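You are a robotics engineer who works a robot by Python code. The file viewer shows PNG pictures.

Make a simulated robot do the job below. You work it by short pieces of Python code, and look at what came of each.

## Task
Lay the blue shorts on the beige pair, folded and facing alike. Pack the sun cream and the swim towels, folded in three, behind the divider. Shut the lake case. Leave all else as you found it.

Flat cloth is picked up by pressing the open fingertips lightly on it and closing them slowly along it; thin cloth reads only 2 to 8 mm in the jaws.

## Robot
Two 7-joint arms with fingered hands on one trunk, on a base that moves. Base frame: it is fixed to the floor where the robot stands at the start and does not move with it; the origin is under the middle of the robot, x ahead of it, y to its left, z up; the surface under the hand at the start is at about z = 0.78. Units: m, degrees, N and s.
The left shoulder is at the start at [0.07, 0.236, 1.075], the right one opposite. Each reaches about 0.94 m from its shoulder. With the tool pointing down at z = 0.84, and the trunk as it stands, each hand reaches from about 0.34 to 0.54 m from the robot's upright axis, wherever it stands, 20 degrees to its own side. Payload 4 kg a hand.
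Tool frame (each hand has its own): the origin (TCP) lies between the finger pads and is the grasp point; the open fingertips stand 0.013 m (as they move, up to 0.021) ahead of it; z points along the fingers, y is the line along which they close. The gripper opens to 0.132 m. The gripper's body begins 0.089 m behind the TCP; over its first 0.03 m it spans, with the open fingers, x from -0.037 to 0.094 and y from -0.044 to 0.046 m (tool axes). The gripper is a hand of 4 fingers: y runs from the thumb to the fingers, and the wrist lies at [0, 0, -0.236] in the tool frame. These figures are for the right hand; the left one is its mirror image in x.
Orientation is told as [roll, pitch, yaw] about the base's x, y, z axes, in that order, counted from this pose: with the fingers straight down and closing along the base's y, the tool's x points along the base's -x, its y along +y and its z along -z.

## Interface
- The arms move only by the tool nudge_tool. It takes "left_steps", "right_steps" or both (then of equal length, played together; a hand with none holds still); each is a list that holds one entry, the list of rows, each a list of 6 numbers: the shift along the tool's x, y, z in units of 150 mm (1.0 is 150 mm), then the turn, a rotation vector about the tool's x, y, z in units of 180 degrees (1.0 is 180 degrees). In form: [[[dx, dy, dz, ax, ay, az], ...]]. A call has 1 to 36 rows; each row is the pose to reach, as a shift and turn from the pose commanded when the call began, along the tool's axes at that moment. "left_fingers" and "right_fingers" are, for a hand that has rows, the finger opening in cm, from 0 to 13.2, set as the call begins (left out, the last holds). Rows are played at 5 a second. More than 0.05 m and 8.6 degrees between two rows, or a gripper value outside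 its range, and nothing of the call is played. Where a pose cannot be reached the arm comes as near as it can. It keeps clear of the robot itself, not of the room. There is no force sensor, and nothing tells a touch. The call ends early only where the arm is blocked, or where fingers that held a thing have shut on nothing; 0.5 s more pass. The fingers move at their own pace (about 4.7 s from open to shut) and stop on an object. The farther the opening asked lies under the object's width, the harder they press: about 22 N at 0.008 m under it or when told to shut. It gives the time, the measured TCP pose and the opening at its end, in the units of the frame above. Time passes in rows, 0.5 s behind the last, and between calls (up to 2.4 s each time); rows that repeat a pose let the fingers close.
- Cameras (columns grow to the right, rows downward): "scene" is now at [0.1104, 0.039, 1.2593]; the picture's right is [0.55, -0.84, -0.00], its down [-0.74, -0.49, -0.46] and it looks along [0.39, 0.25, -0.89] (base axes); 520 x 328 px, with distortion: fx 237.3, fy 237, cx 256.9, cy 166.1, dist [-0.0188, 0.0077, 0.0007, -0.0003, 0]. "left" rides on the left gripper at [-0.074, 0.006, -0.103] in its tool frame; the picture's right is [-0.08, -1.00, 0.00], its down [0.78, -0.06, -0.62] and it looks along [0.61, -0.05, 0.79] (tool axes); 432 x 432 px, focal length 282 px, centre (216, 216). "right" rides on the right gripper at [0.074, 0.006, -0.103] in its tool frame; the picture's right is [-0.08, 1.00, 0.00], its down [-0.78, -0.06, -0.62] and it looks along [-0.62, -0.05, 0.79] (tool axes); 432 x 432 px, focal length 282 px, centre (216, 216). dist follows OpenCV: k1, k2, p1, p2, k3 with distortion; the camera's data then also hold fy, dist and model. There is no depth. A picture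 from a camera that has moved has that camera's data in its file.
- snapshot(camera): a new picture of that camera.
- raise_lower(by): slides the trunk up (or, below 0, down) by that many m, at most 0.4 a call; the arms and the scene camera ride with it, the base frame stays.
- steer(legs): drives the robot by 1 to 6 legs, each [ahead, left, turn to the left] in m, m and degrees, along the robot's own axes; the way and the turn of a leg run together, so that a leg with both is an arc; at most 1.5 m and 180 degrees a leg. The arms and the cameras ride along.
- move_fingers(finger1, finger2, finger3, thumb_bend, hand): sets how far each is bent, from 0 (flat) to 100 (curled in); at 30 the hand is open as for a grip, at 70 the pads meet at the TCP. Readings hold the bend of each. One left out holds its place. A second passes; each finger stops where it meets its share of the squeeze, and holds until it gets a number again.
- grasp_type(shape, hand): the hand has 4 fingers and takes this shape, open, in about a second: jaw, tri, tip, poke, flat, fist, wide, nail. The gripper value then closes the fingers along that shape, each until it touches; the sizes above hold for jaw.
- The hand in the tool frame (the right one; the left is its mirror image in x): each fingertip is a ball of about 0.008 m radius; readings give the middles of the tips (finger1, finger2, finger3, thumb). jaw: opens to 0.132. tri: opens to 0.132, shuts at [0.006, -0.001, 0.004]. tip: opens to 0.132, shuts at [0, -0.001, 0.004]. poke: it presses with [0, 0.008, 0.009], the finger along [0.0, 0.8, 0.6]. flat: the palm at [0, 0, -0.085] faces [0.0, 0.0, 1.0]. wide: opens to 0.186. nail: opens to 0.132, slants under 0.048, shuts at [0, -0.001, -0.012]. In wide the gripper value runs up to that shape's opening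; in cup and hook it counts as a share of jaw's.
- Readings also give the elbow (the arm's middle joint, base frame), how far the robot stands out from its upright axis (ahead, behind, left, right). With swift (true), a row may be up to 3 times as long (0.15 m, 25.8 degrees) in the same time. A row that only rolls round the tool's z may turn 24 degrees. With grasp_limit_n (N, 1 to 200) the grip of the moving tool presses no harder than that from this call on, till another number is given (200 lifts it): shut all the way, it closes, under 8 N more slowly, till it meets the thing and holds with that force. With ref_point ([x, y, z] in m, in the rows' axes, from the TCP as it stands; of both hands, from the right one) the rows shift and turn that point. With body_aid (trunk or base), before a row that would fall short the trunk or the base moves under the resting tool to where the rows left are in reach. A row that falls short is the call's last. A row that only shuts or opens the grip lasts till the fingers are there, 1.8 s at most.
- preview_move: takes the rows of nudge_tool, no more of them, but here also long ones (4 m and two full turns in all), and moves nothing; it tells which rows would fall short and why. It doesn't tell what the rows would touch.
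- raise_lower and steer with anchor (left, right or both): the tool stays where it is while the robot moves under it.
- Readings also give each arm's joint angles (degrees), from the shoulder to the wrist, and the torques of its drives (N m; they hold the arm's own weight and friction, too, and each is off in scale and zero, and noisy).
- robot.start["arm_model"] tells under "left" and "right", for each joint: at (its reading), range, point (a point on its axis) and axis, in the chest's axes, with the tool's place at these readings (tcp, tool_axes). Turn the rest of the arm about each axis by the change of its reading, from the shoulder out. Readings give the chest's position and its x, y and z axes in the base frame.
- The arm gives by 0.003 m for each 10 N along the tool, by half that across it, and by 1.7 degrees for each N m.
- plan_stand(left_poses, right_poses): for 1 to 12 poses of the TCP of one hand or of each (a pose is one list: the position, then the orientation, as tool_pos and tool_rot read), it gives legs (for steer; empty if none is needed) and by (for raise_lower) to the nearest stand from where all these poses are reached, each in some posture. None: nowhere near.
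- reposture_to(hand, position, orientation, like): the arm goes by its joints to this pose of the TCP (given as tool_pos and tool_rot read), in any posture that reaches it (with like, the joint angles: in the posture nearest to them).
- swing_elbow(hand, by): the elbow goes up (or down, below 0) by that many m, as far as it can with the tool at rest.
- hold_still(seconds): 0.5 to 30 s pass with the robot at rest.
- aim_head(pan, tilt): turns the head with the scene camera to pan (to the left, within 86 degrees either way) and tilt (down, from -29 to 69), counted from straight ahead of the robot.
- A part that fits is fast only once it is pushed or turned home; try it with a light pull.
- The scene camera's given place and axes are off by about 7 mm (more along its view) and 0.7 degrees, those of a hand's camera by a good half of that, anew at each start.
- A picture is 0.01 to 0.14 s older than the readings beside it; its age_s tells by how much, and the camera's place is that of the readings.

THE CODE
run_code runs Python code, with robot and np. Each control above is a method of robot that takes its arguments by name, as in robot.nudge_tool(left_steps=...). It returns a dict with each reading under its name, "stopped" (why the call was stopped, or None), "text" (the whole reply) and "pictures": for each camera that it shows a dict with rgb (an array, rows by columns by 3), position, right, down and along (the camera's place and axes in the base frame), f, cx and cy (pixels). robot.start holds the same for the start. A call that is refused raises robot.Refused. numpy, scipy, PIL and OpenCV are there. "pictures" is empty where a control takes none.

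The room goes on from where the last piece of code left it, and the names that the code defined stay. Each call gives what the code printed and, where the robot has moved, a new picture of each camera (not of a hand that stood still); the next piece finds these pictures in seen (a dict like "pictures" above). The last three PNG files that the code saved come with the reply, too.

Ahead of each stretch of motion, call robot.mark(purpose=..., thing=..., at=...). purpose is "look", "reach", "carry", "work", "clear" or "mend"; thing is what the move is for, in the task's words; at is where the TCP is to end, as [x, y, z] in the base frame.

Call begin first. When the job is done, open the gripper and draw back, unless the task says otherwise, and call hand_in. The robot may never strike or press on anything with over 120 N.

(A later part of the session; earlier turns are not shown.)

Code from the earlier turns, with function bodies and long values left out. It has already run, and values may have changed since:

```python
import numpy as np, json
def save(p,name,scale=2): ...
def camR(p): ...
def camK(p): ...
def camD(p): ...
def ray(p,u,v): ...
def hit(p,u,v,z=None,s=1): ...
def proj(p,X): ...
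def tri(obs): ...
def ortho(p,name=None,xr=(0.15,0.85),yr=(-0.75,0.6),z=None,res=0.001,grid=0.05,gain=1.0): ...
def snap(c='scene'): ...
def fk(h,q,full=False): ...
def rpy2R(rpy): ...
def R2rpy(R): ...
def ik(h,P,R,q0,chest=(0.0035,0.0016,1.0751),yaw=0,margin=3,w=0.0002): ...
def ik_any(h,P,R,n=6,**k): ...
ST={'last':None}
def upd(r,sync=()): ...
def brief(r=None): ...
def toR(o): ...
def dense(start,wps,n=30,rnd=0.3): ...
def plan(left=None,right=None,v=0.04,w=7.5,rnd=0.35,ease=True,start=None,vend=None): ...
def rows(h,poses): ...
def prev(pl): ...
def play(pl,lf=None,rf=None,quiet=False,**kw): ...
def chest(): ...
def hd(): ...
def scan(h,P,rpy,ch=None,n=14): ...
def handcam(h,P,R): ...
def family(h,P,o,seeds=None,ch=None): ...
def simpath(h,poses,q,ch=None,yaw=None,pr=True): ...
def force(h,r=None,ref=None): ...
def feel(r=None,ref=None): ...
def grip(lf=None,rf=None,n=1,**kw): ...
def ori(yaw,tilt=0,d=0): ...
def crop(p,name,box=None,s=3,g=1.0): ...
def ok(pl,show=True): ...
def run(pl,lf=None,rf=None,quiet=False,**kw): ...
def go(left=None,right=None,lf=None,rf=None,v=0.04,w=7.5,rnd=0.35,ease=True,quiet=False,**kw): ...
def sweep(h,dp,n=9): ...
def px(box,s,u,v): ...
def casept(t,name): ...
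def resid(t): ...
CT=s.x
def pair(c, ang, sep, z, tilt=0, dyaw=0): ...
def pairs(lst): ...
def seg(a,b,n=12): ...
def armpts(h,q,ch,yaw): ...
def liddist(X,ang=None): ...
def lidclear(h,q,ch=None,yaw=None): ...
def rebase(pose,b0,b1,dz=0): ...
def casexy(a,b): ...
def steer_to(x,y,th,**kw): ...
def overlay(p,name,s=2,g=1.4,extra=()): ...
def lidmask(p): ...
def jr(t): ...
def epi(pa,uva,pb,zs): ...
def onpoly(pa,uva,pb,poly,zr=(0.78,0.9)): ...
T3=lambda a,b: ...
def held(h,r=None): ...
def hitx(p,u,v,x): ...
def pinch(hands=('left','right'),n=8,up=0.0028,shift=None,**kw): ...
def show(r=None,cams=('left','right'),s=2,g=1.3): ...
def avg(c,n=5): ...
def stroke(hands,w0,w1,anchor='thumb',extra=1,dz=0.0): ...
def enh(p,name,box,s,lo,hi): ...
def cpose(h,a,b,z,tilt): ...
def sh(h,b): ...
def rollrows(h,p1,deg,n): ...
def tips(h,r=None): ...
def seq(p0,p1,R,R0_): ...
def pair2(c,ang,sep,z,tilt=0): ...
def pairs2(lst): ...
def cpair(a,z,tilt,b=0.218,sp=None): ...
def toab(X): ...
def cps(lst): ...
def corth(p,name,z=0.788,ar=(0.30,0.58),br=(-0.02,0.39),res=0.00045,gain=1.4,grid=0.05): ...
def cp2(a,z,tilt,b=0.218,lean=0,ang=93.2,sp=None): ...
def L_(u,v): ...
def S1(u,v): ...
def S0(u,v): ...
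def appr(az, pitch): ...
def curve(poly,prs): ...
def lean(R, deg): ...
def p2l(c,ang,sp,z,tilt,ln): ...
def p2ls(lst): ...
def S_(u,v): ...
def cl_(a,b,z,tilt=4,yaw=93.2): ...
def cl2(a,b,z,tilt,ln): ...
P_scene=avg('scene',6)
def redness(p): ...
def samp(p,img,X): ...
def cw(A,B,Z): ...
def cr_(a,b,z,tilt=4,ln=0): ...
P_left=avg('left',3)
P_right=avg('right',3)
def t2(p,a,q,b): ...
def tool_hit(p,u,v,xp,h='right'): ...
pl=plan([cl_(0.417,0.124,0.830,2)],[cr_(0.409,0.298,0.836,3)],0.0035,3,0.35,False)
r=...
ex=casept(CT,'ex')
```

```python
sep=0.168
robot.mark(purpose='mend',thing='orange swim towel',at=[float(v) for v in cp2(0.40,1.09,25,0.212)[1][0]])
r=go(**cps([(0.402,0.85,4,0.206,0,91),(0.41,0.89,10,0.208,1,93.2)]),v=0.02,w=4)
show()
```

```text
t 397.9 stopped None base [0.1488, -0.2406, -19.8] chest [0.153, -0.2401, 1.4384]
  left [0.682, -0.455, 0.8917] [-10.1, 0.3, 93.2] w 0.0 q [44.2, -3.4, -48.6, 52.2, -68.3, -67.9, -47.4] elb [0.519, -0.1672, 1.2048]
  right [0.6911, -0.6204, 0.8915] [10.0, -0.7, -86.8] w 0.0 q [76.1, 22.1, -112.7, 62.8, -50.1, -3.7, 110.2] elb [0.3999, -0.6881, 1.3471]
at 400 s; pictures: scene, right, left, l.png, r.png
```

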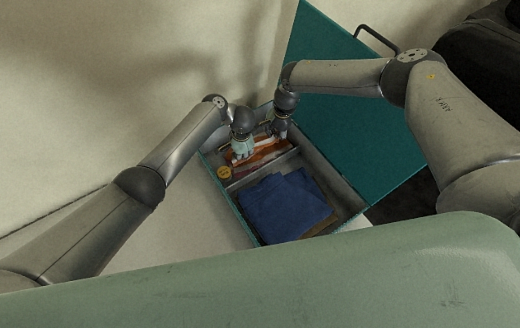

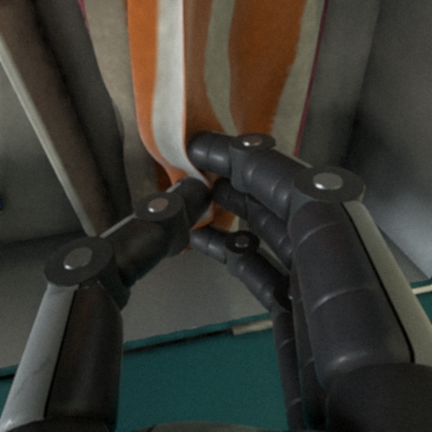

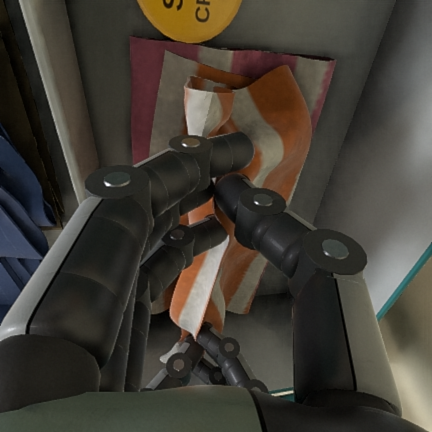

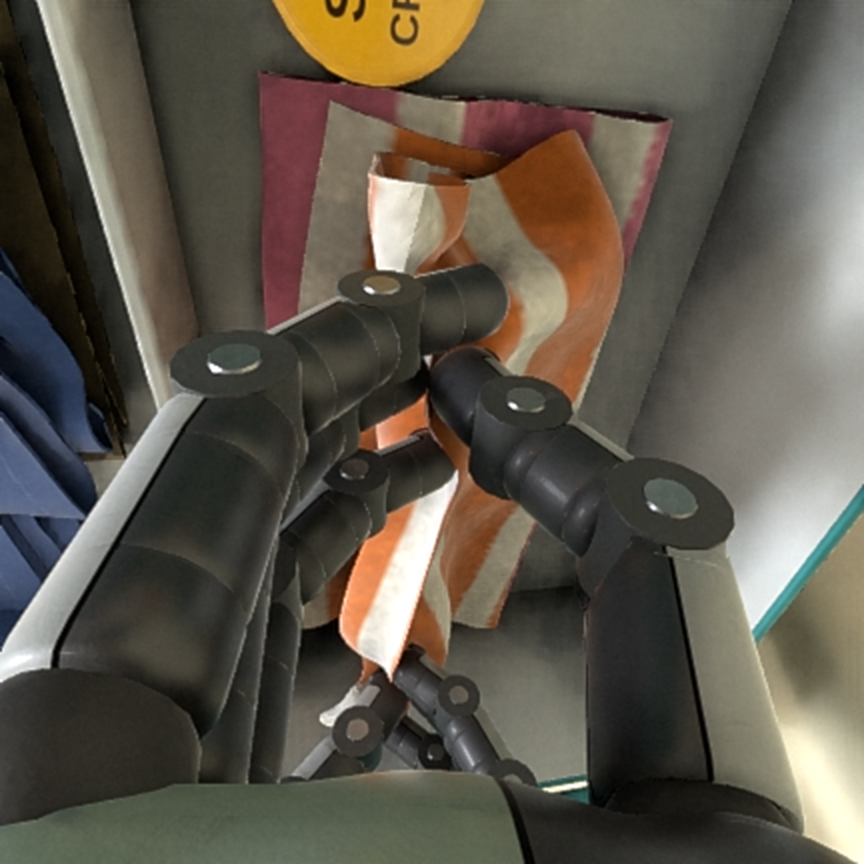

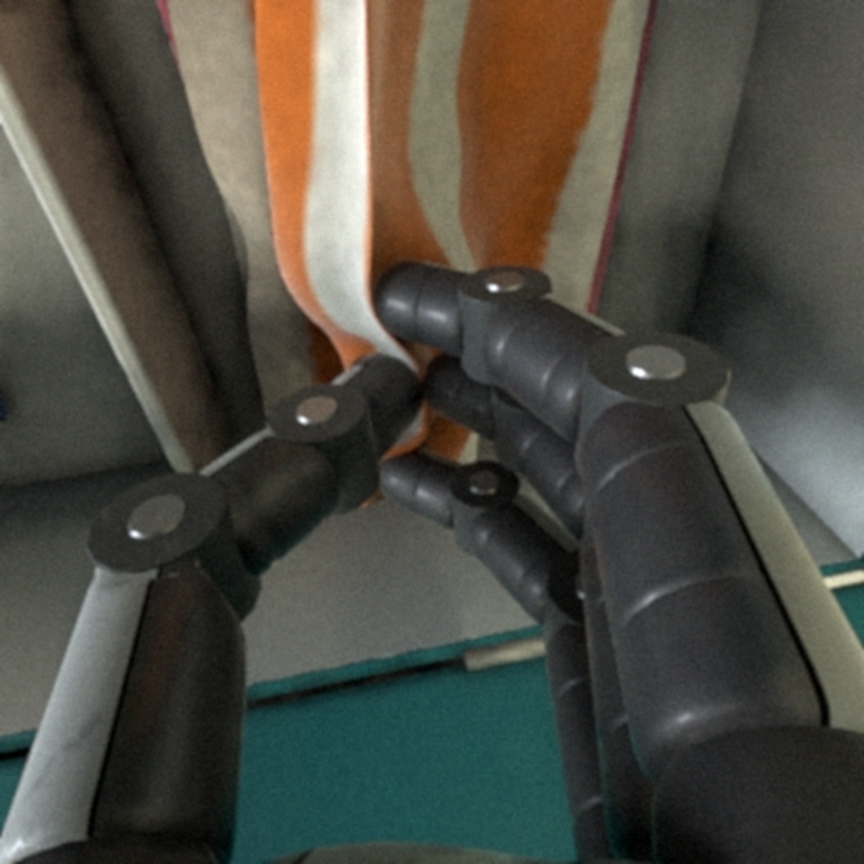

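```python
f=lambda p,u,v,z=0.80: np.round(toab(hit(p,u,v,z,2))[:2],3).tolist()
print('L white end',[f(P_left,u,v) for u,v in [(329,100),(312,200),(298,300),(303,625)]])
print('L pink',[f(P_left,u,v,0.797) for u,v in [(259,71),(672,120)]], 'far hinge right',f(P_left,497,626,0.805))
print('R white end',[f(P_right,u,v) for u,v in [(168,20),(205,170),(243,260),(250,370),(265,428)]])
print('R far',[f(P_right,u,v,0.805) for u,v in [(645,10),(615,170),(590,300)]])
print(lidclear('right',ST['last']['right_joint angles']))
```

```text
L white end [[0.392, 0.077], [0.385, 0.106], [0.378, 0.14], [0.368, 0.342]]
L pink [[0.372, 0.072], [0.505, 0.078]] far hinge right [0.485, 0.358]
R white end [[0.361, 0.217], [0.358, 0.254], [0.362, 0.282], [0.353, 0.324], [0.351, 0.352]]
R far [[0.492, 0.225], [0.488, 0.268], [0.484, 0.314]]
[0.064, 0.066, 0.073, 0.048, 0.15]
at 400 s; pictures: none, as the robot has not moved
```

```python
sep=0.172
robot.mark(purpose='mend',thing='orange swim towel',at=[float(v) for v in cp2(0.48,0.958,25,0.214)[1][0]])
r=go(**cps([(0.44,0.935,19,0.211,3,93.2),(0.48,0.960,25,0.214,4,92)]),v=0.02,w=4)
print(lidclear('right',r['right_joint angles']))
show(cams=('left','right'))
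ps=avg('scene',4); crop(ps,'s.png',(190,90,330,220),6,1.4)
```

```text
t 402.6 stopped None base [0.1488, -0.2406, -19.8] chest [0.1534, -0.24, 1.4381]
  left [0.7535, -0.4551, 0.9613] [-25.1, 0.0, 92.0] w 0.0 q [49.7, 0.2, -54.1, 60.2, -66.1, -73.4, -45.9] elb [0.546, -0.155, 1.2269]
  right [0.7594, -0.6228, 0.961] [25.1, -3.8, -88.1] w 0.0 q [80.6, 26.2, -110.7, 71.5, -41.9, -14.0, 111.3] elb [0.39, -0.7098, 1.3739]
[0.072, 0.062, 0.09, 0.059, 0.16]
at 407 s; pictures: scene, right, left, l.png, r.png, s.png
```

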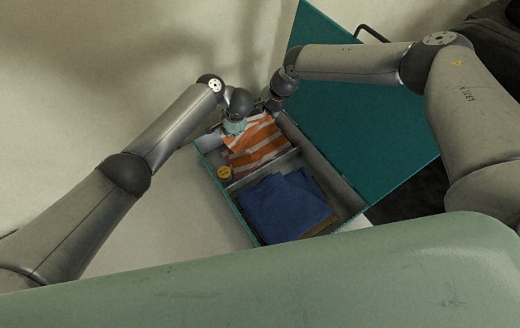

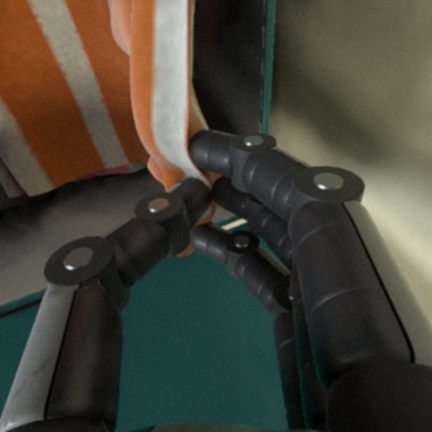

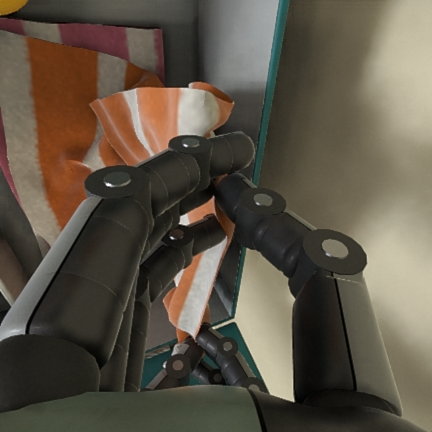

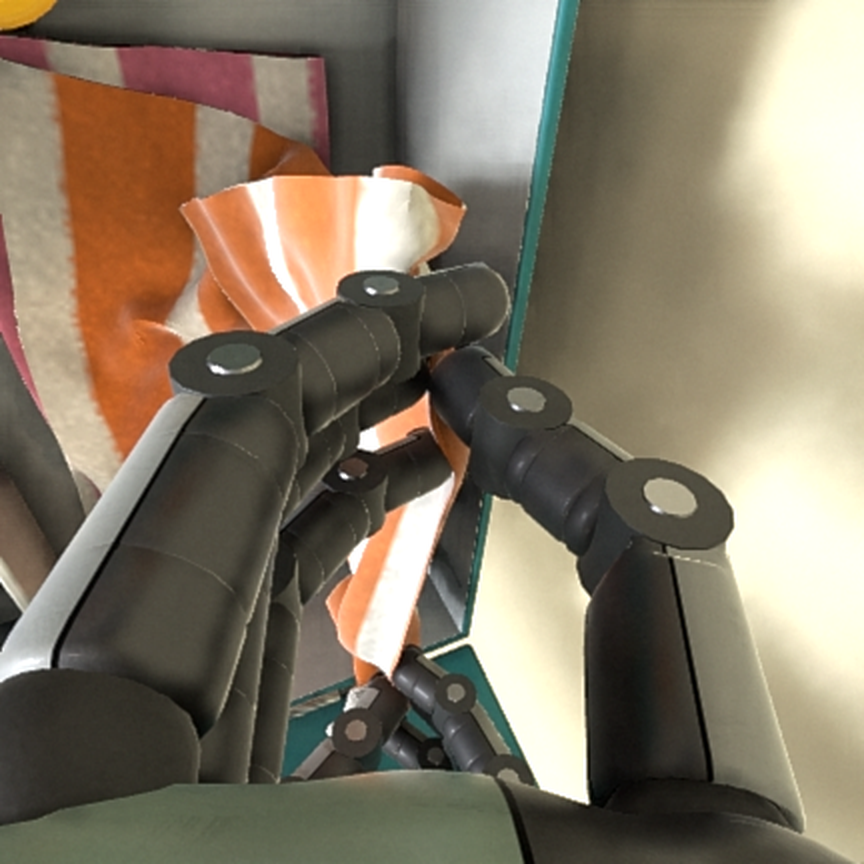

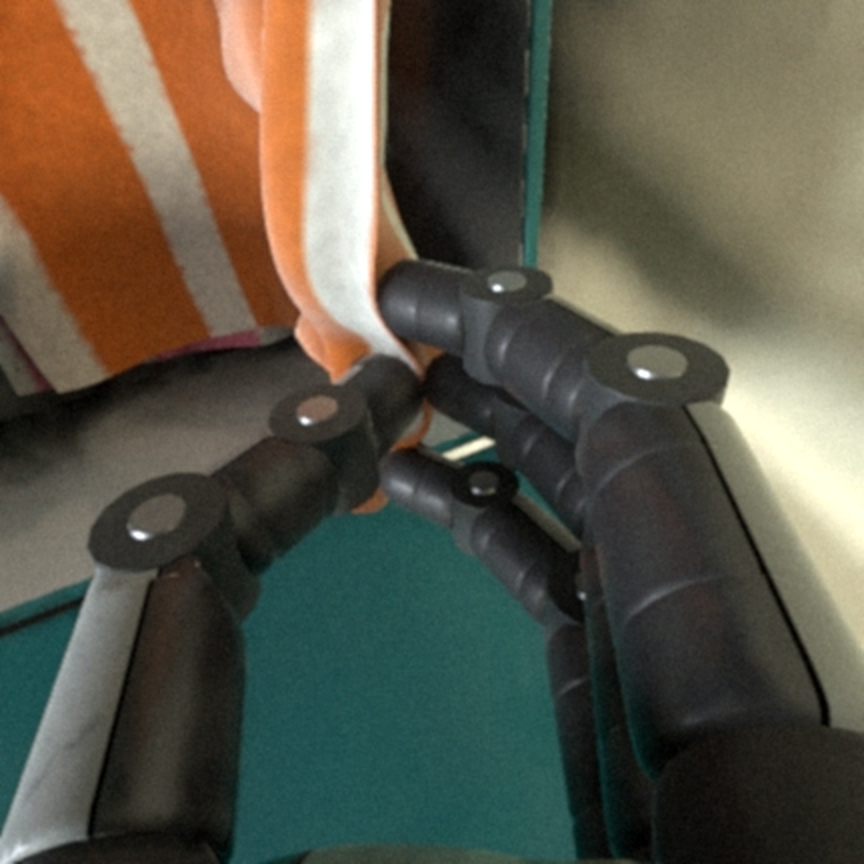

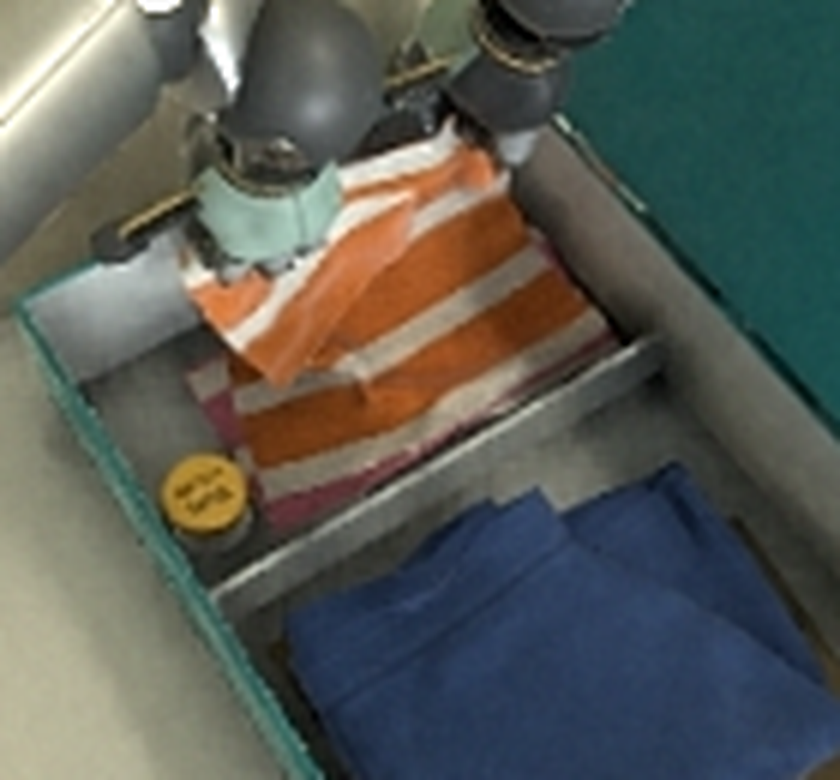

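```python
ps=avg('scene',12); crop(ps,'s.png',(210,100,300,175),10,1.2)
pl_=avg('left',6); crop(pl_,'l.png',(130,230,270,400),5,1.0)
pr_=avg('right',6); crop(pr_,'r.png',(80,0,280,280),3,1.1)
```

```text
at 422 s; pictures: s.png, l.png, r.png
```

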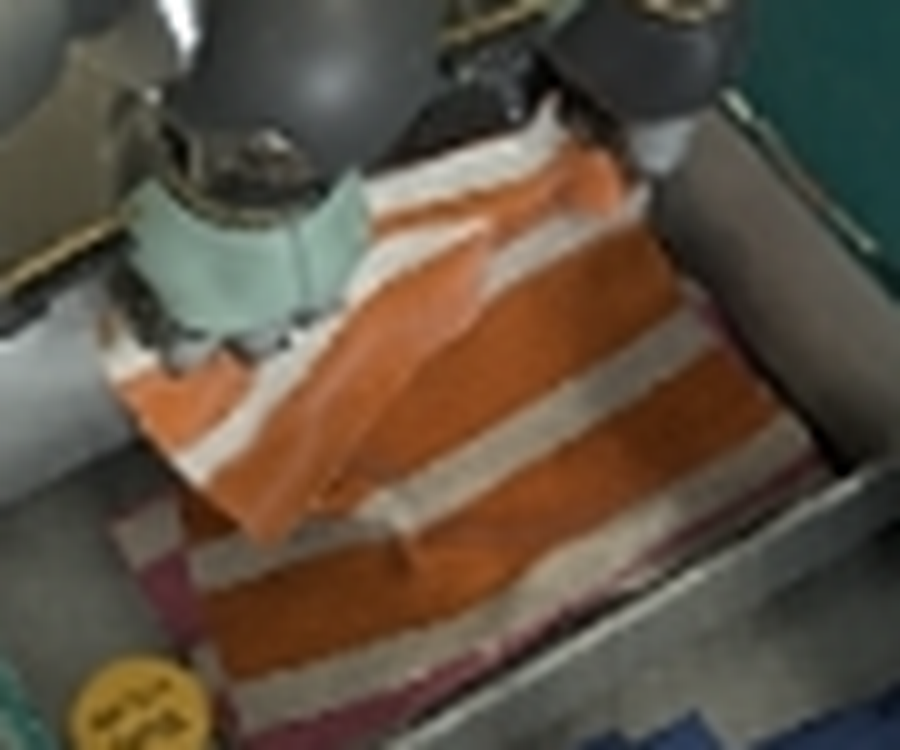

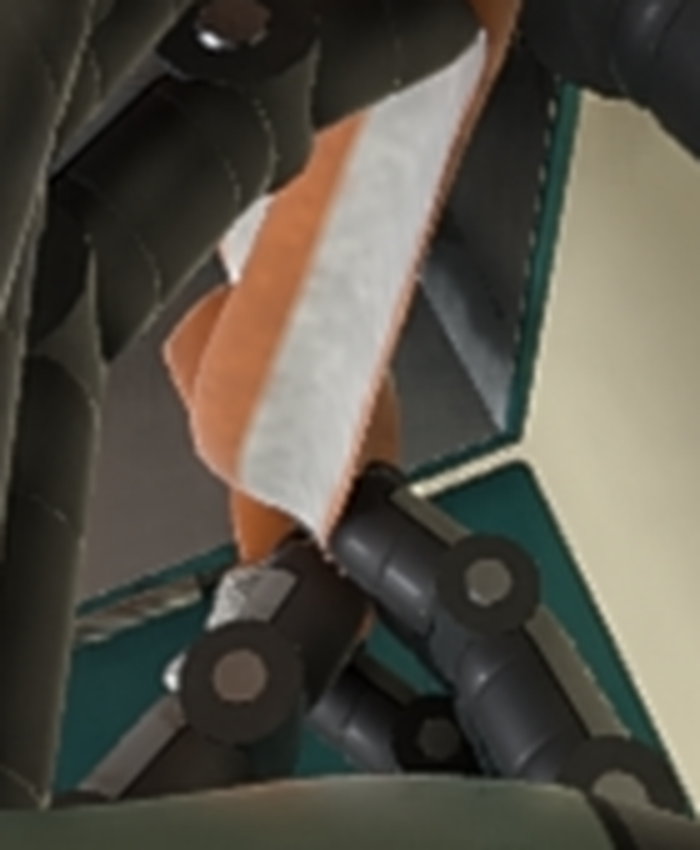

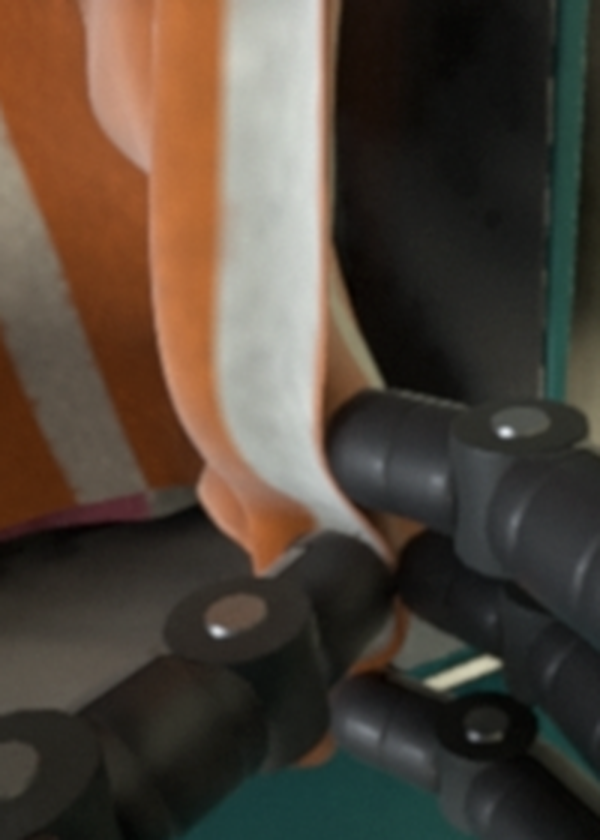

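```python
TS=(0.11,-0.15,0.0); b0=ST['last']['robot x, y, heading']
L0,R0_=pair2((0.60,-0.16),96,sep,1.20,32)
Lc=rebase(L0,TS,b0); Rc=rebase(R0_,TS,b0)
print(Lc[0],Rc[0],toab(Lc[0]),toab(Rc[0]))
d=cps([(0.43,1.02,27,0.214,4,92),(0.375,1.10,30,0.214,3,92),(0.35,1.185,32,0.20,1,88)])
pl=plan(d['left']+[Lc],d['right']+[Rc],0.03,6)
print(len(pl['left']),ok(pl))
```

```text
[ 0.62695807 -0.33247284  1.2       ] [ 0.58593032 -0.49950794  1.2       ] [ 0.3619 -0.0012  1.2   ] [0.3116 0.1633 1.2   ]
PREVIEW 14 rows: right hand would fall short: row 13, 14 (row 13: joint 5, 7 at its end (1 is at the shoulder); short by 0.013 m and 1.0 degrees; another posture of the arm reaches the last pose; with body_aid the robot looks for a place from which the rows are in reach)
14 False
at 425 s; pictures: scene
```

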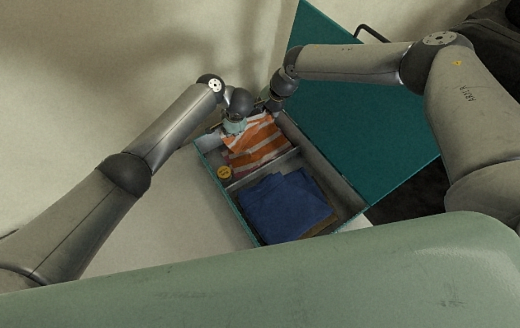

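```python
def rb(d,b_from,b_to): return {h:[rebase(p,b_from,b_to) for p in v] for h,v in d.items()}
def cat(*ds): return {h:sum([d[h] for d in ds],[]) for h in ('left','right')}
b0=ST['last']['robot x, y, heading']
lift=cps([(0.43,1.02,27,0.214,4,92),(0.375,1.10,30,0.214,3,92),(0.34,1.19,33,0.214,0,93)])
for TS,ln in [((0.11,-0.15,0.0),0),((0.11,-0.15,0.0),-8),((0.11,-0.15,0.0),8),((0.10,-0.05,-10.0),0),((0.08,0.03,-18.0),0)]:
    cy=-0.135
    lay=p2ls([((0.57,cy),94,sep,1.15,27,ln),((0.515,cy),93,sep,1.055,20,ln),((0.545,cy),93,sep,1.015,20,ln),((0.65,cy+0.005),93,sep,0.915,22,ln),((0.745,cy+0.01),93,sep,0.84,26,ln)])
    d=cat(lift,rb(lay,TS,b0)); pl=plan(d['left'],d['right'],0.04,7)
    print(TS,ln,len(pl['left']),ok(pl))
```

```text
PREVIEW 23 rows: right hand would fall short: row 11, 12, 13, 14, 15, 16 (row 11: joint 5, 7 at its end (1 is at the shoulder); short by 0.024 m and 3.0 degrees; the last pose is in reach with the trunk moved by -0.35 m; with body_aid the robot looks for a place from which the rows are in reach)
(0.11, -0.15, 0.0) 0 23 False
PREVIEW 23 rows: right hand would fall short: row 11, 12, 13, 14, 15, 16, 17 (row 11: joint 5, 7 at its end (1 is at the shoulder); short by 0.036 m and 4.0 degrees; the last pose is in reach with the trunk moved by -0.35 m; with body_aid the robot looks for a place from which the rows are in reach)
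(0.11, -0.15, 0.0) -8 23 False
PREVIEW 23 rows: right hand would fall short: row 11, 12, 13, 14, 15 (row 11: joint 5, 7 at its end (1 is at the shoulder); short by 0.007 m and 1.0 degrees; another posture of the arm reaches the last pose; with body_aid the robot looks for a place from which the rows are in reach)
(0.11, -0.15, 0.0) 8 23 False
(0.1, -0.05, -10.0) 0 22 True
(0.08, 0.03, -18.0) 0 22 True
at 430 s; pictures: scene
```

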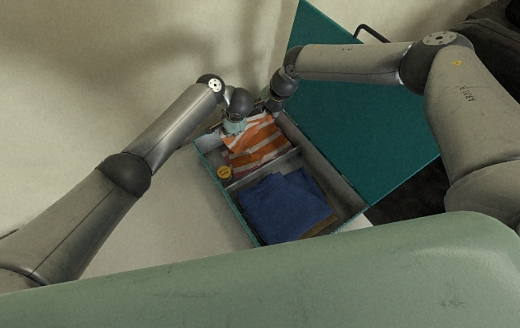

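```python
for TS in [(0.10,-0.05,-10.0),(0.08,-0.02,-12.0),(0.08,0.03,-18.0)]:
    cy=-0.135; ln=0; s2=0.20
    lay=p2ls([((0.57,cy),94,sep,1.15,27,ln),((0.515,cy),93,sep,1.055,20,ln),((0.545,cy),93,sep,1.015,20,ln),((0.65,cy+0.005),93,sep,0.915,22,ln),((0.745,cy+0.01),93,sep,0.84,26,ln)])
    nx=p2ls([((0.56,cy),93,s2,0.85,2,0),((0.56,cy),93,s2,0.792,0,0),((0.60,cy),93,s2,0.98,15,0),((0.70,cy),93,s2,1.14,35,0),((0.79,cy),93,s2,1.2,45,0),((0.79,cy),93,s2,1.16,42,0),((0.62,cy),93,s2,0.99,20,0),((0.43,cy),93,s2,0.81,0,0),((0.55,cy),93,s2,0.792,0,0)])
    d=cat(lift,rb(lay,TS,b0),rb(nx,TS,b0)); pl=plan(d['left'],d['right'],0.04,7)
    print(TS,len(pl['left']),ok(pl))
```

```text
(0.1, -0.05, -10.0) 55 True
(0.08, -0.02, -12.0) 54 True
(0.08, 0.03, -18.0) 54 True
at 434 s; pictures: scene
```

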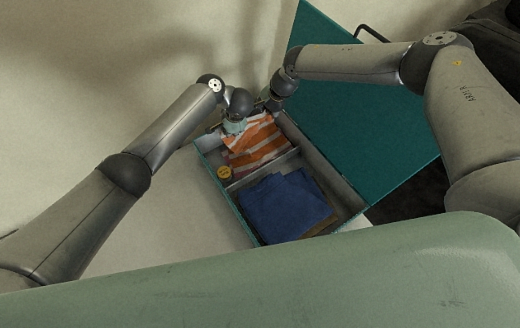

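```python
TS=(0.09,-0.04,-11.0)
robot.mark(purpose='mend',thing='orange swim towel',at=[float(v) for v in lift['right'][-1][0]])
r=go(**lift,v=0.03,w=6)
print(lidclear('right',r['right_joint angles']))
show(cams=('scene',))
```

```text
t 439.4 stopped None base [0.1488, -0.2406, -19.8] chest [0.1504, -0.2411, 1.4369]
  left [0.6108, -0.4634, 1.1906] [-32.8, 0.4, 92.8] w 0.0 q [124.1, -14.8, -116.8, 101.6, -72.9, 2.6, 44.6] elb [0.5181, -0.2432, 1.6101]
  right [0.6199, -0.6316, 1.1909] [33.1, 0.2, -86.7] w 0.0 q [103.9, 58.9, -102.9, 121.2, -59.2, -14.9, 126.3] elb [0.2281, -0.8151, 1.48]
[0.165, 0.164, 0.14, 0.09, 0.191]
at 440 s; pictures: scene, right, left, s.png
```

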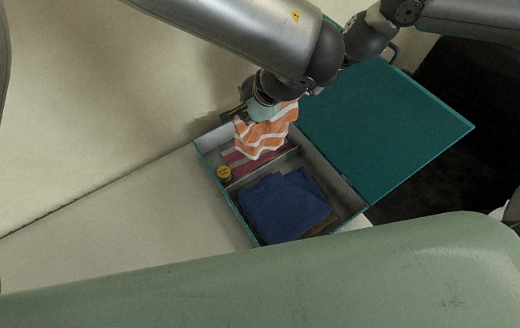

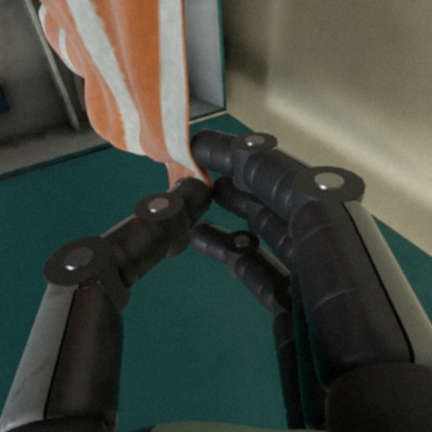

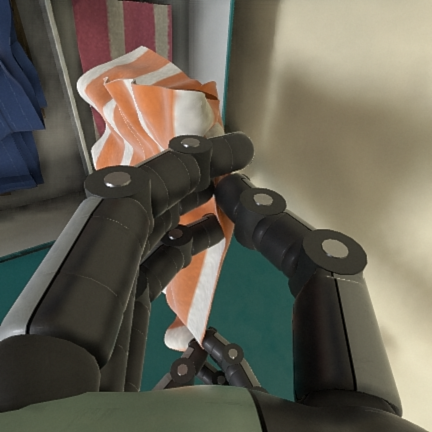

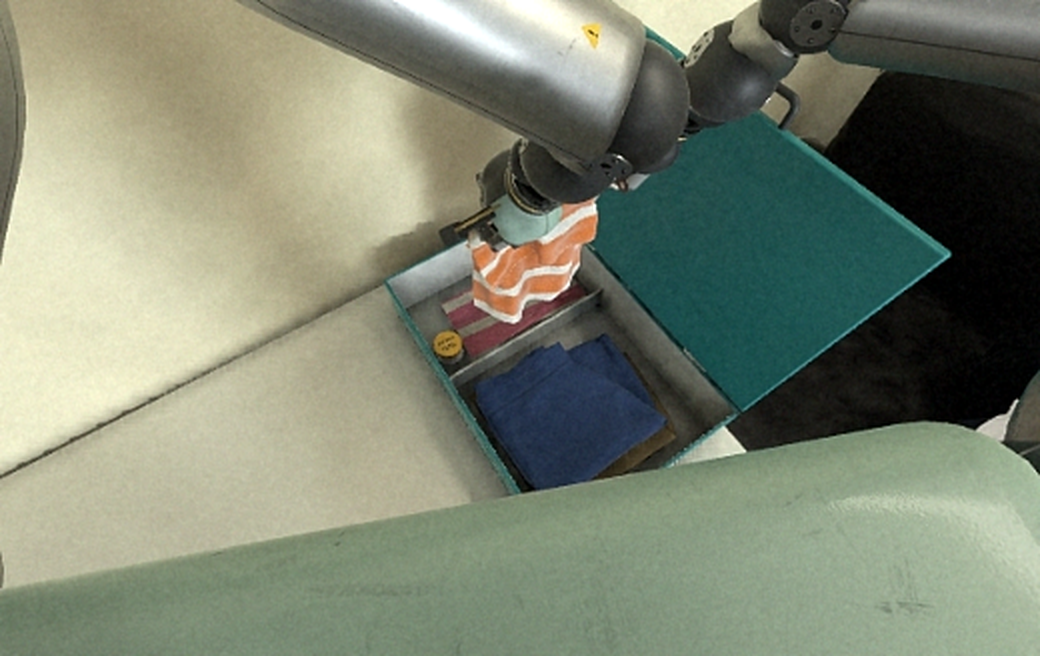

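```python
cy=-0.125
robot.mark(purpose='mend',thing='orange swim towel',at=[0.745,cy-0.08,0.84])
steer_to(*TS)
lay=p2ls([((0.57,cy),94,sep,1.15,27,0),((0.515,cy),93,sep,1.055,20,0),((0.545,cy),93,sep,1.015,20,0),((0.65,cy+0.005),93,sep,0.925,22,0),((0.755,cy+0.01),93,sep,0.85,27,0)])
pl=plan(lay['left'],lay['right'],0.03,6); print(len(pl['left']),ok(pl))
show(cams=('scene',))
```

```text
t 443.3 stopped None base [0.0866, -0.0343, -10.9] chest [0.0925, -0.0352, 1.437]
  left [0.5818, -0.1856, 1.1916] [-33.0, 0.2, 101.4] w 0.0 q [124.2, -15.0, -116.9, 101.5, -73.0, 2.6, 44.4] elb [0.455, 0.0151, 1.61]
  right [0.6159, -0.3505, 1.1921] [33.1, 0.1, -77.9] w 0.0 q [104.0, 58.9, -102.9, 121.2, -59.2, -14.8, 126.3] elb [0.255, -0.5941, 1.4801]
20 True
at 444 s; pictures: scene, right, left, s.png
```

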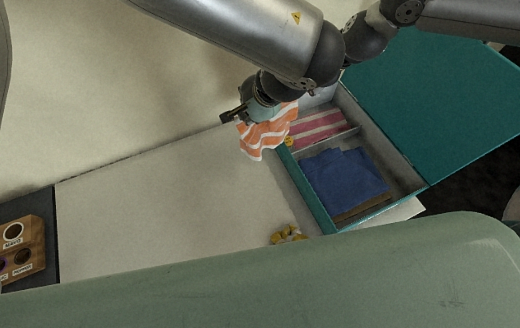

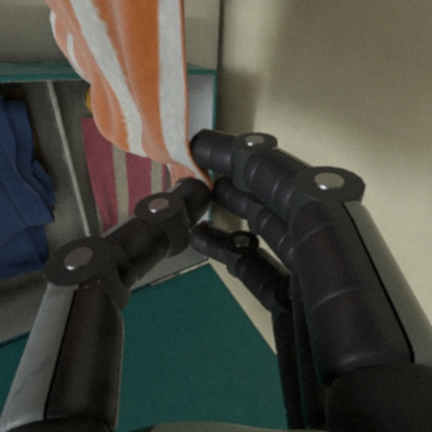

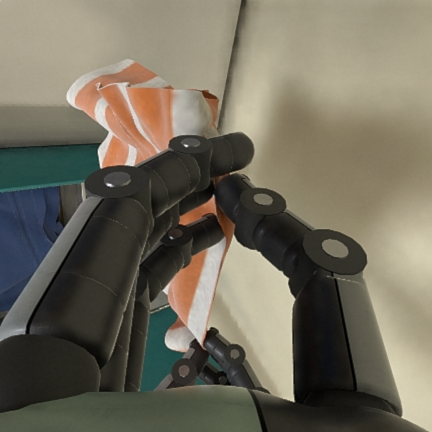

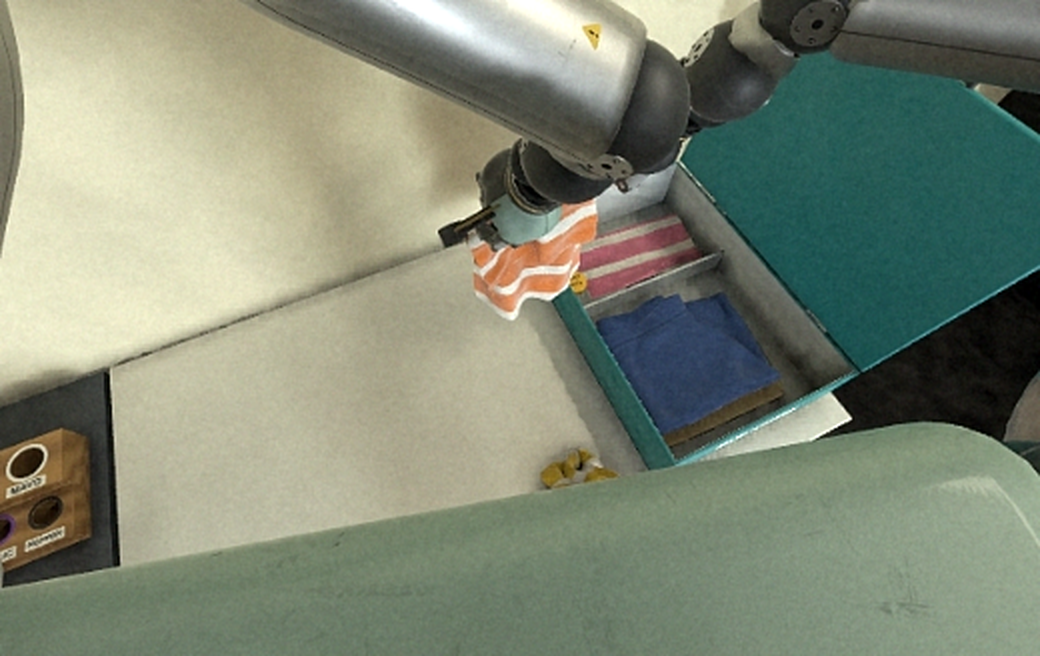

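```python
r=run(pl)
show(cams=('scene',))
ortho(P_scene,'o.png',(0.35,0.88),(-0.4,0.15),0.785,0.0007,0.05,1.2)
```

```text
t 452.2 stopped None base [0.0867, -0.0345, -10.9] chest [0.0959, -0.0344, 1.4372]
  left [0.7498, -0.029, 0.8486] [-26.7, 0.0, 93.0] w 0.0 q [73.2, 12.1, -123.5, 65.2, -40.8, -26.3, -20.2] elb [0.531, 0.1671, 1.3209]
  right [0.76, -0.1995, 0.8493] [26.9, -0.1, -87.0] w 0.0 q [68.6, 4.6, -117.2, 49.4, -32.3, -14.8, 123.5] elb [0.426, -0.3398, 1.2971]
at 452 s; pictures: scene, right, left, s.png, o.png
```

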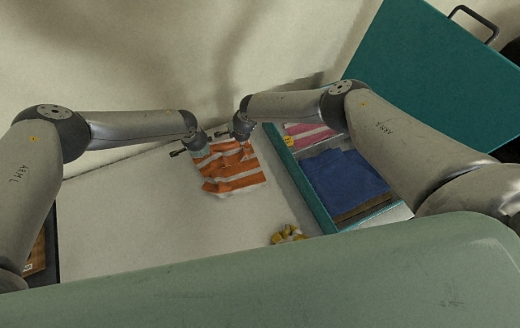

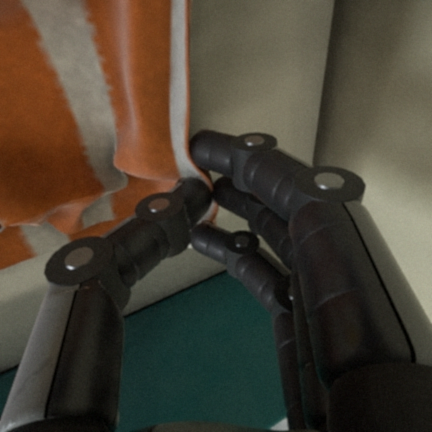

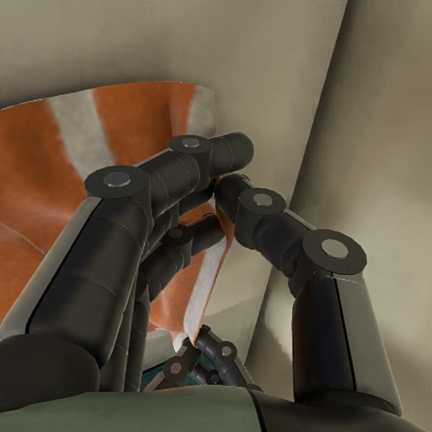

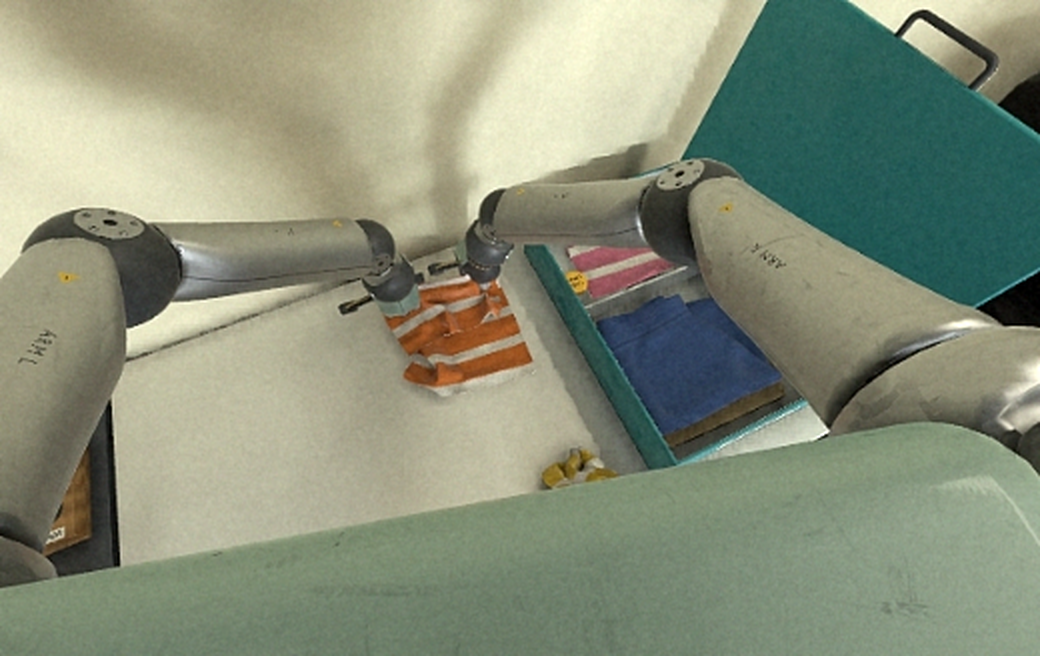

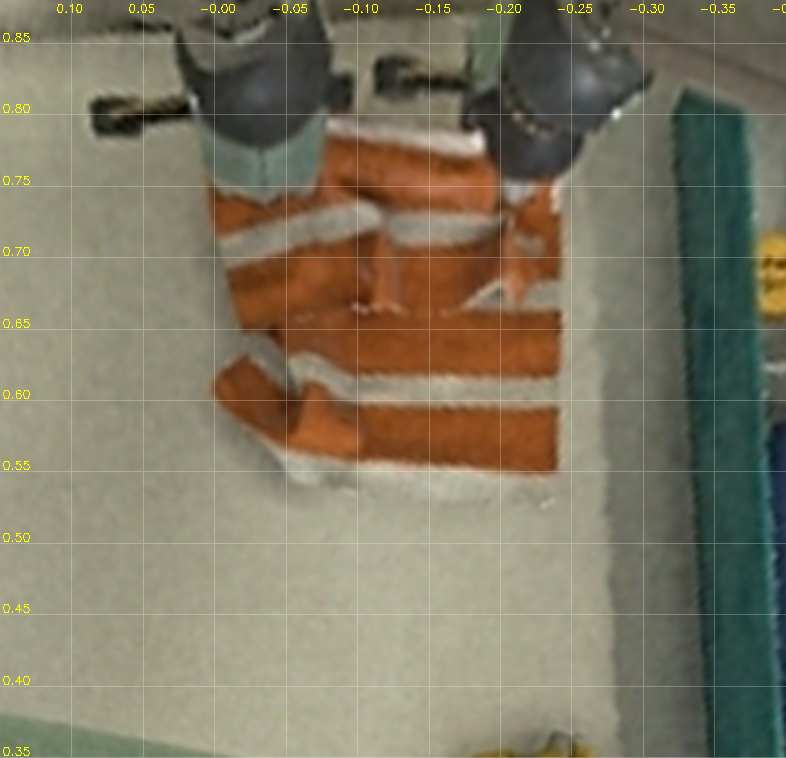

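```python
robot.mark(purpose='mend',thing='orange swim towel',at=[0.565,-0.205,0.88])
d=p2ls([((0.765,cy+0.01),93,sep,0.853,27,0)])
pl=plan(d['left'],d['right'],0.002,6,0.35,False); print(len(pl['left']))
r=run(pl,3.2,3.2,quiet=True)
d=p2ls([((0.745,cy+0.01),93,sep,0.905,24,0),((0.57,-0.12),92,0.18,0.895,2,0)])
r=go(**d,v=0.035,w=6)
show(cams=('left','right'))
ortho(P_left,'o.png',(0.45,0.82),(-0.3,0.1),0.785,0.0005,0.05,1.2)
```

```text
6
t 457.4 stopped None base [0.0867, -0.0345, -10.9] chest [0.0948, -0.0351, 1.4379]
  left [0.5682, -0.0316, 0.8939] [-1.9, -0.2, 92.2] w 0.0323 q [77.2, 20.1, -115.4, 91.7, -60.3, -15.0, -5.8] elb [0.539, 0.212, 1.3511]
  right [0.5749, -0.211, 0.8935] [2.1, 0.0, -88.2] w 0.0317 q [76.3, 17.1, -112.9, 82.3, -60.2, -11.3, 142.3] elb [0.42, -0.4151, 1.3461]
at 457 s; pictures: scene, right, left, l.png, r.png, o.png
```

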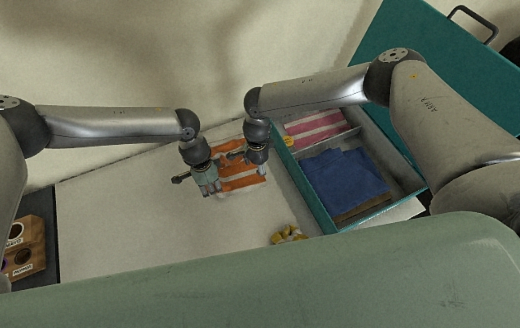

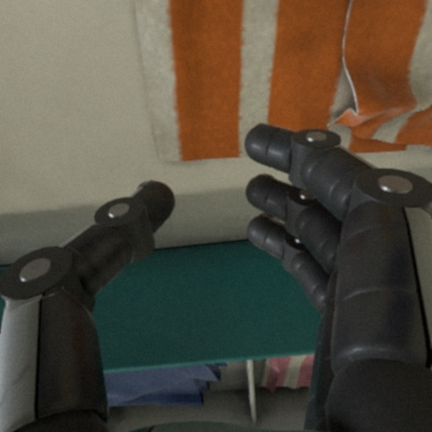

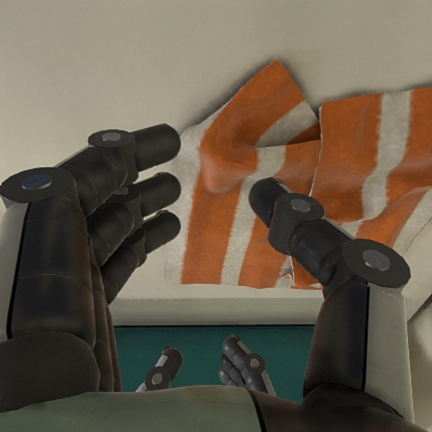

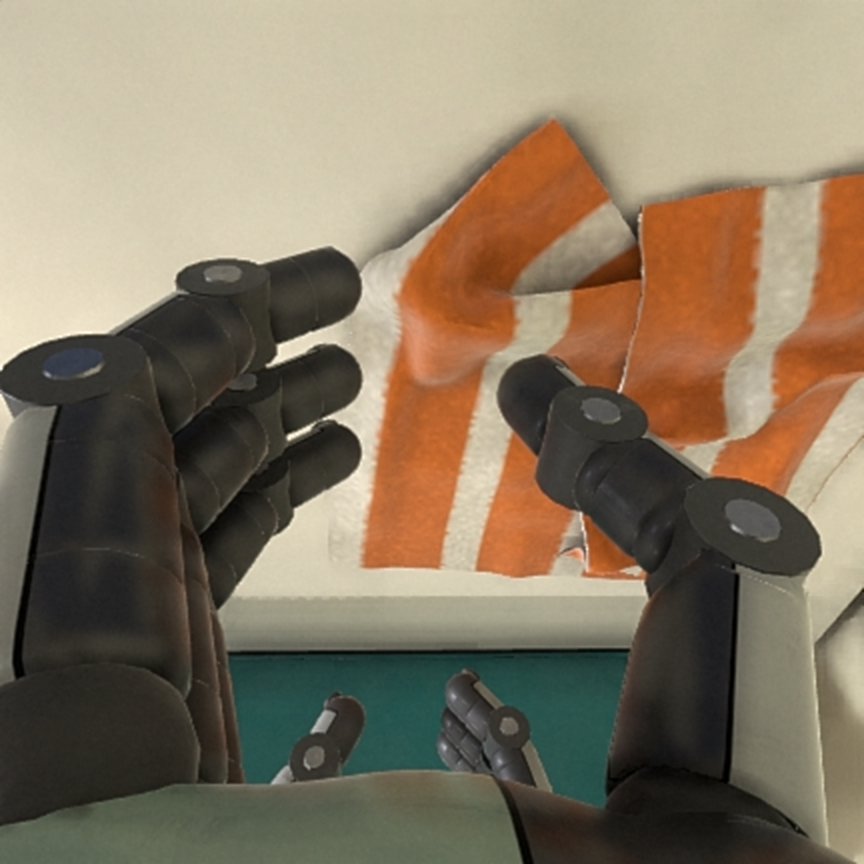

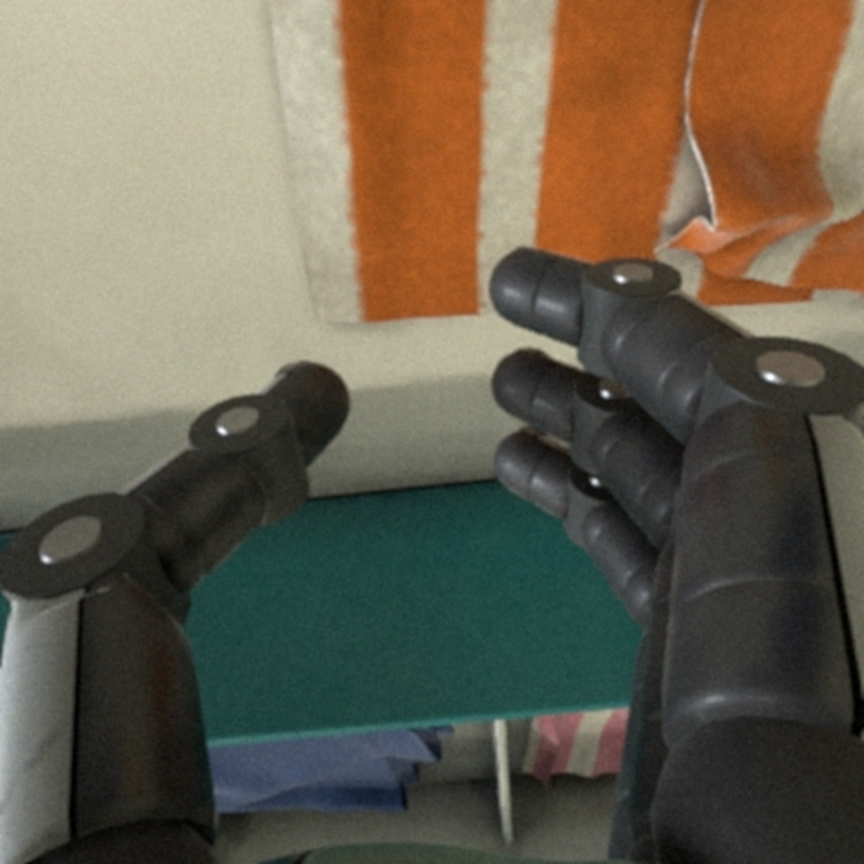

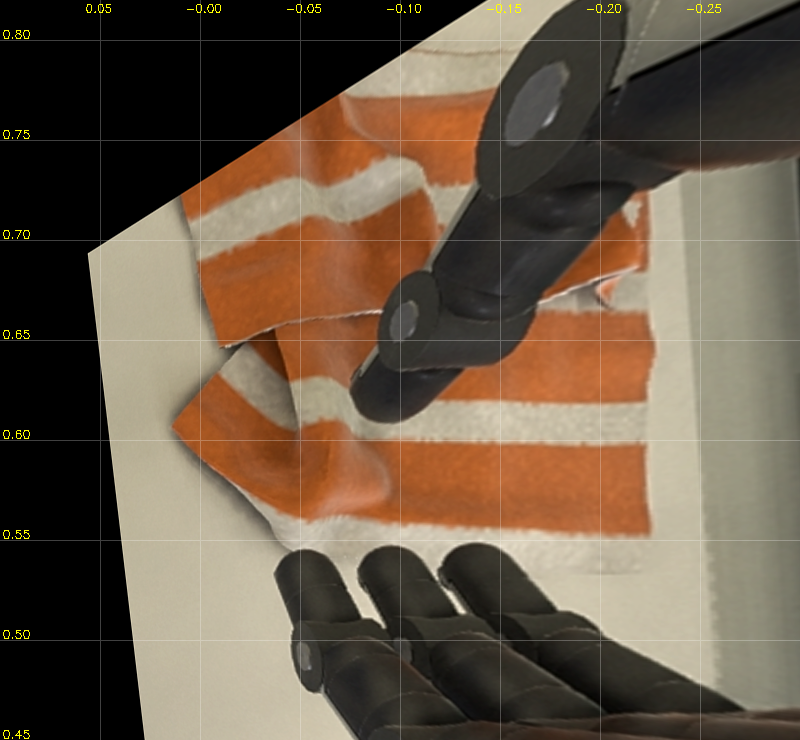

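```python
print(tri([(P_left,553,120,2),(P_scene,403,377,2)]))
print(tri([(P_left,640,207,2),(P_scene,407,354,2)]))
print(tri([(P_left,363,567,2),(P_scene,533,363,2),(P_right,364,321,2)]))
print('R corner',hit(P_right,315,322,0.784,2),hit(P_right,270,5,0.784,2),hit(P_right,478,314,0.784,2))
for z in (0.79,0.805): print(z,[hit(P_left,u,v,z,2)[:2].round(3).tolist() for u,v in [(553,120),(470,195),(400,250),(365,268),(610,205),(520,280),(430,385)]])
```

```text
(array([0.61614755, 0.00753321, 0.75917521]), [0.004075849773310033, 0.004075849773310142])
(array([ 0.6563052 , -0.0154432 ,  0.76880333]), [0.003183627620213253, 0.003183627620213352])
(array([ 0.55047543, -0.24364543,  0.77212908]), [0.0032849167655774718, 0.00211044260103474, 0.004506113536059824])
R corner [ 0.52893035 -0.24098217  0.784     ] [ 0.53354335 -0.13710994  0.784     ] [ 0.59611998 -0.24170005  0.784     ]
0.79 [[0.606, 0.015], [0.582, -0.011], [0.559, -0.034], [0.547, -0.042], [0.633, -0.009], [0.607, -0.04], [0.577, -0.092]]
0.805 [[0.602, 0.017], [0.58, -0.008], [0.559, -0.028], [0.548, -0.036], [0.627, -0.006], [0.603, -0.034], [0.576, -0.082]]
at 457 s; pictures: none, as the robot has not moved
```

```python
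robot.mark(purpose='reach',thing='orange swim towel',at=[0.562,-0.204,0.791])
RL=ori(58,-1.5,-32); RR=ori(-87,1.5,3)
r=go(left=[(np.array([0.590,-0.023,0.83]),RL),(np.array([0.591,-0.023,0.7915]),RL)],right=[(np.array([0.563,-0.204,0.83]),RR),(np.array([0.562,-0.204,0.791]),RR)],v=0.025,w=7)
print(tips('left').round(3),tips('right').round(3))
pinch(n=8)
show()
```

```text
t 459.5 stopped None base [0.0866, -0.0345, -10.9] chest [0.0909, -0.0349, 1.4378]
  left [0.5927, -0.0249, 0.7944] [1.2, -0.2, 58.0] w 0.0328 q [69.2, 11.7, -123.6, 67.4, -48.9, -5.1, -51.0] elb [0.523, 0.166, 1.2989]
  right [0.5633, -0.2042, 0.7951] [1.2, 0.1, -87.0] w 0.0328 q [66.4, 10.2, -117.9, 65.6, -50.8, -9.7, 133.9] elb [0.4119, -0.3721, 1.2861]
[[ 0.585  0.007  0.79 ]
 [ 0.572 -0.012  0.79 ]
 [ 0.56  -0.032  0.79 ]
 [ 0.613 -0.037  0.79 ]] [[ 0.586 -0.18   0.79 ]
 [ 0.587 -0.203  0.791]
 [ 0.589 -0.226  0.791]
 [ 0.539 -0.205  0.792]]
left {'dy': np.float64(0.0192), 'dz': np.float64(0.0019), 'dist': np.float64(0.0193)} 0.0 [76.0, 71.0, 75.0, 68.0]
right {'dy': np.float64(0.0174), 'dz': np.float64(0.0013), 'dist': np.float64(0.0175)} 0.0056 [75.0, 73.0, 75.0, 63.0]
at 464 s; pictures: scene, right, left, l.png, r.png
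```

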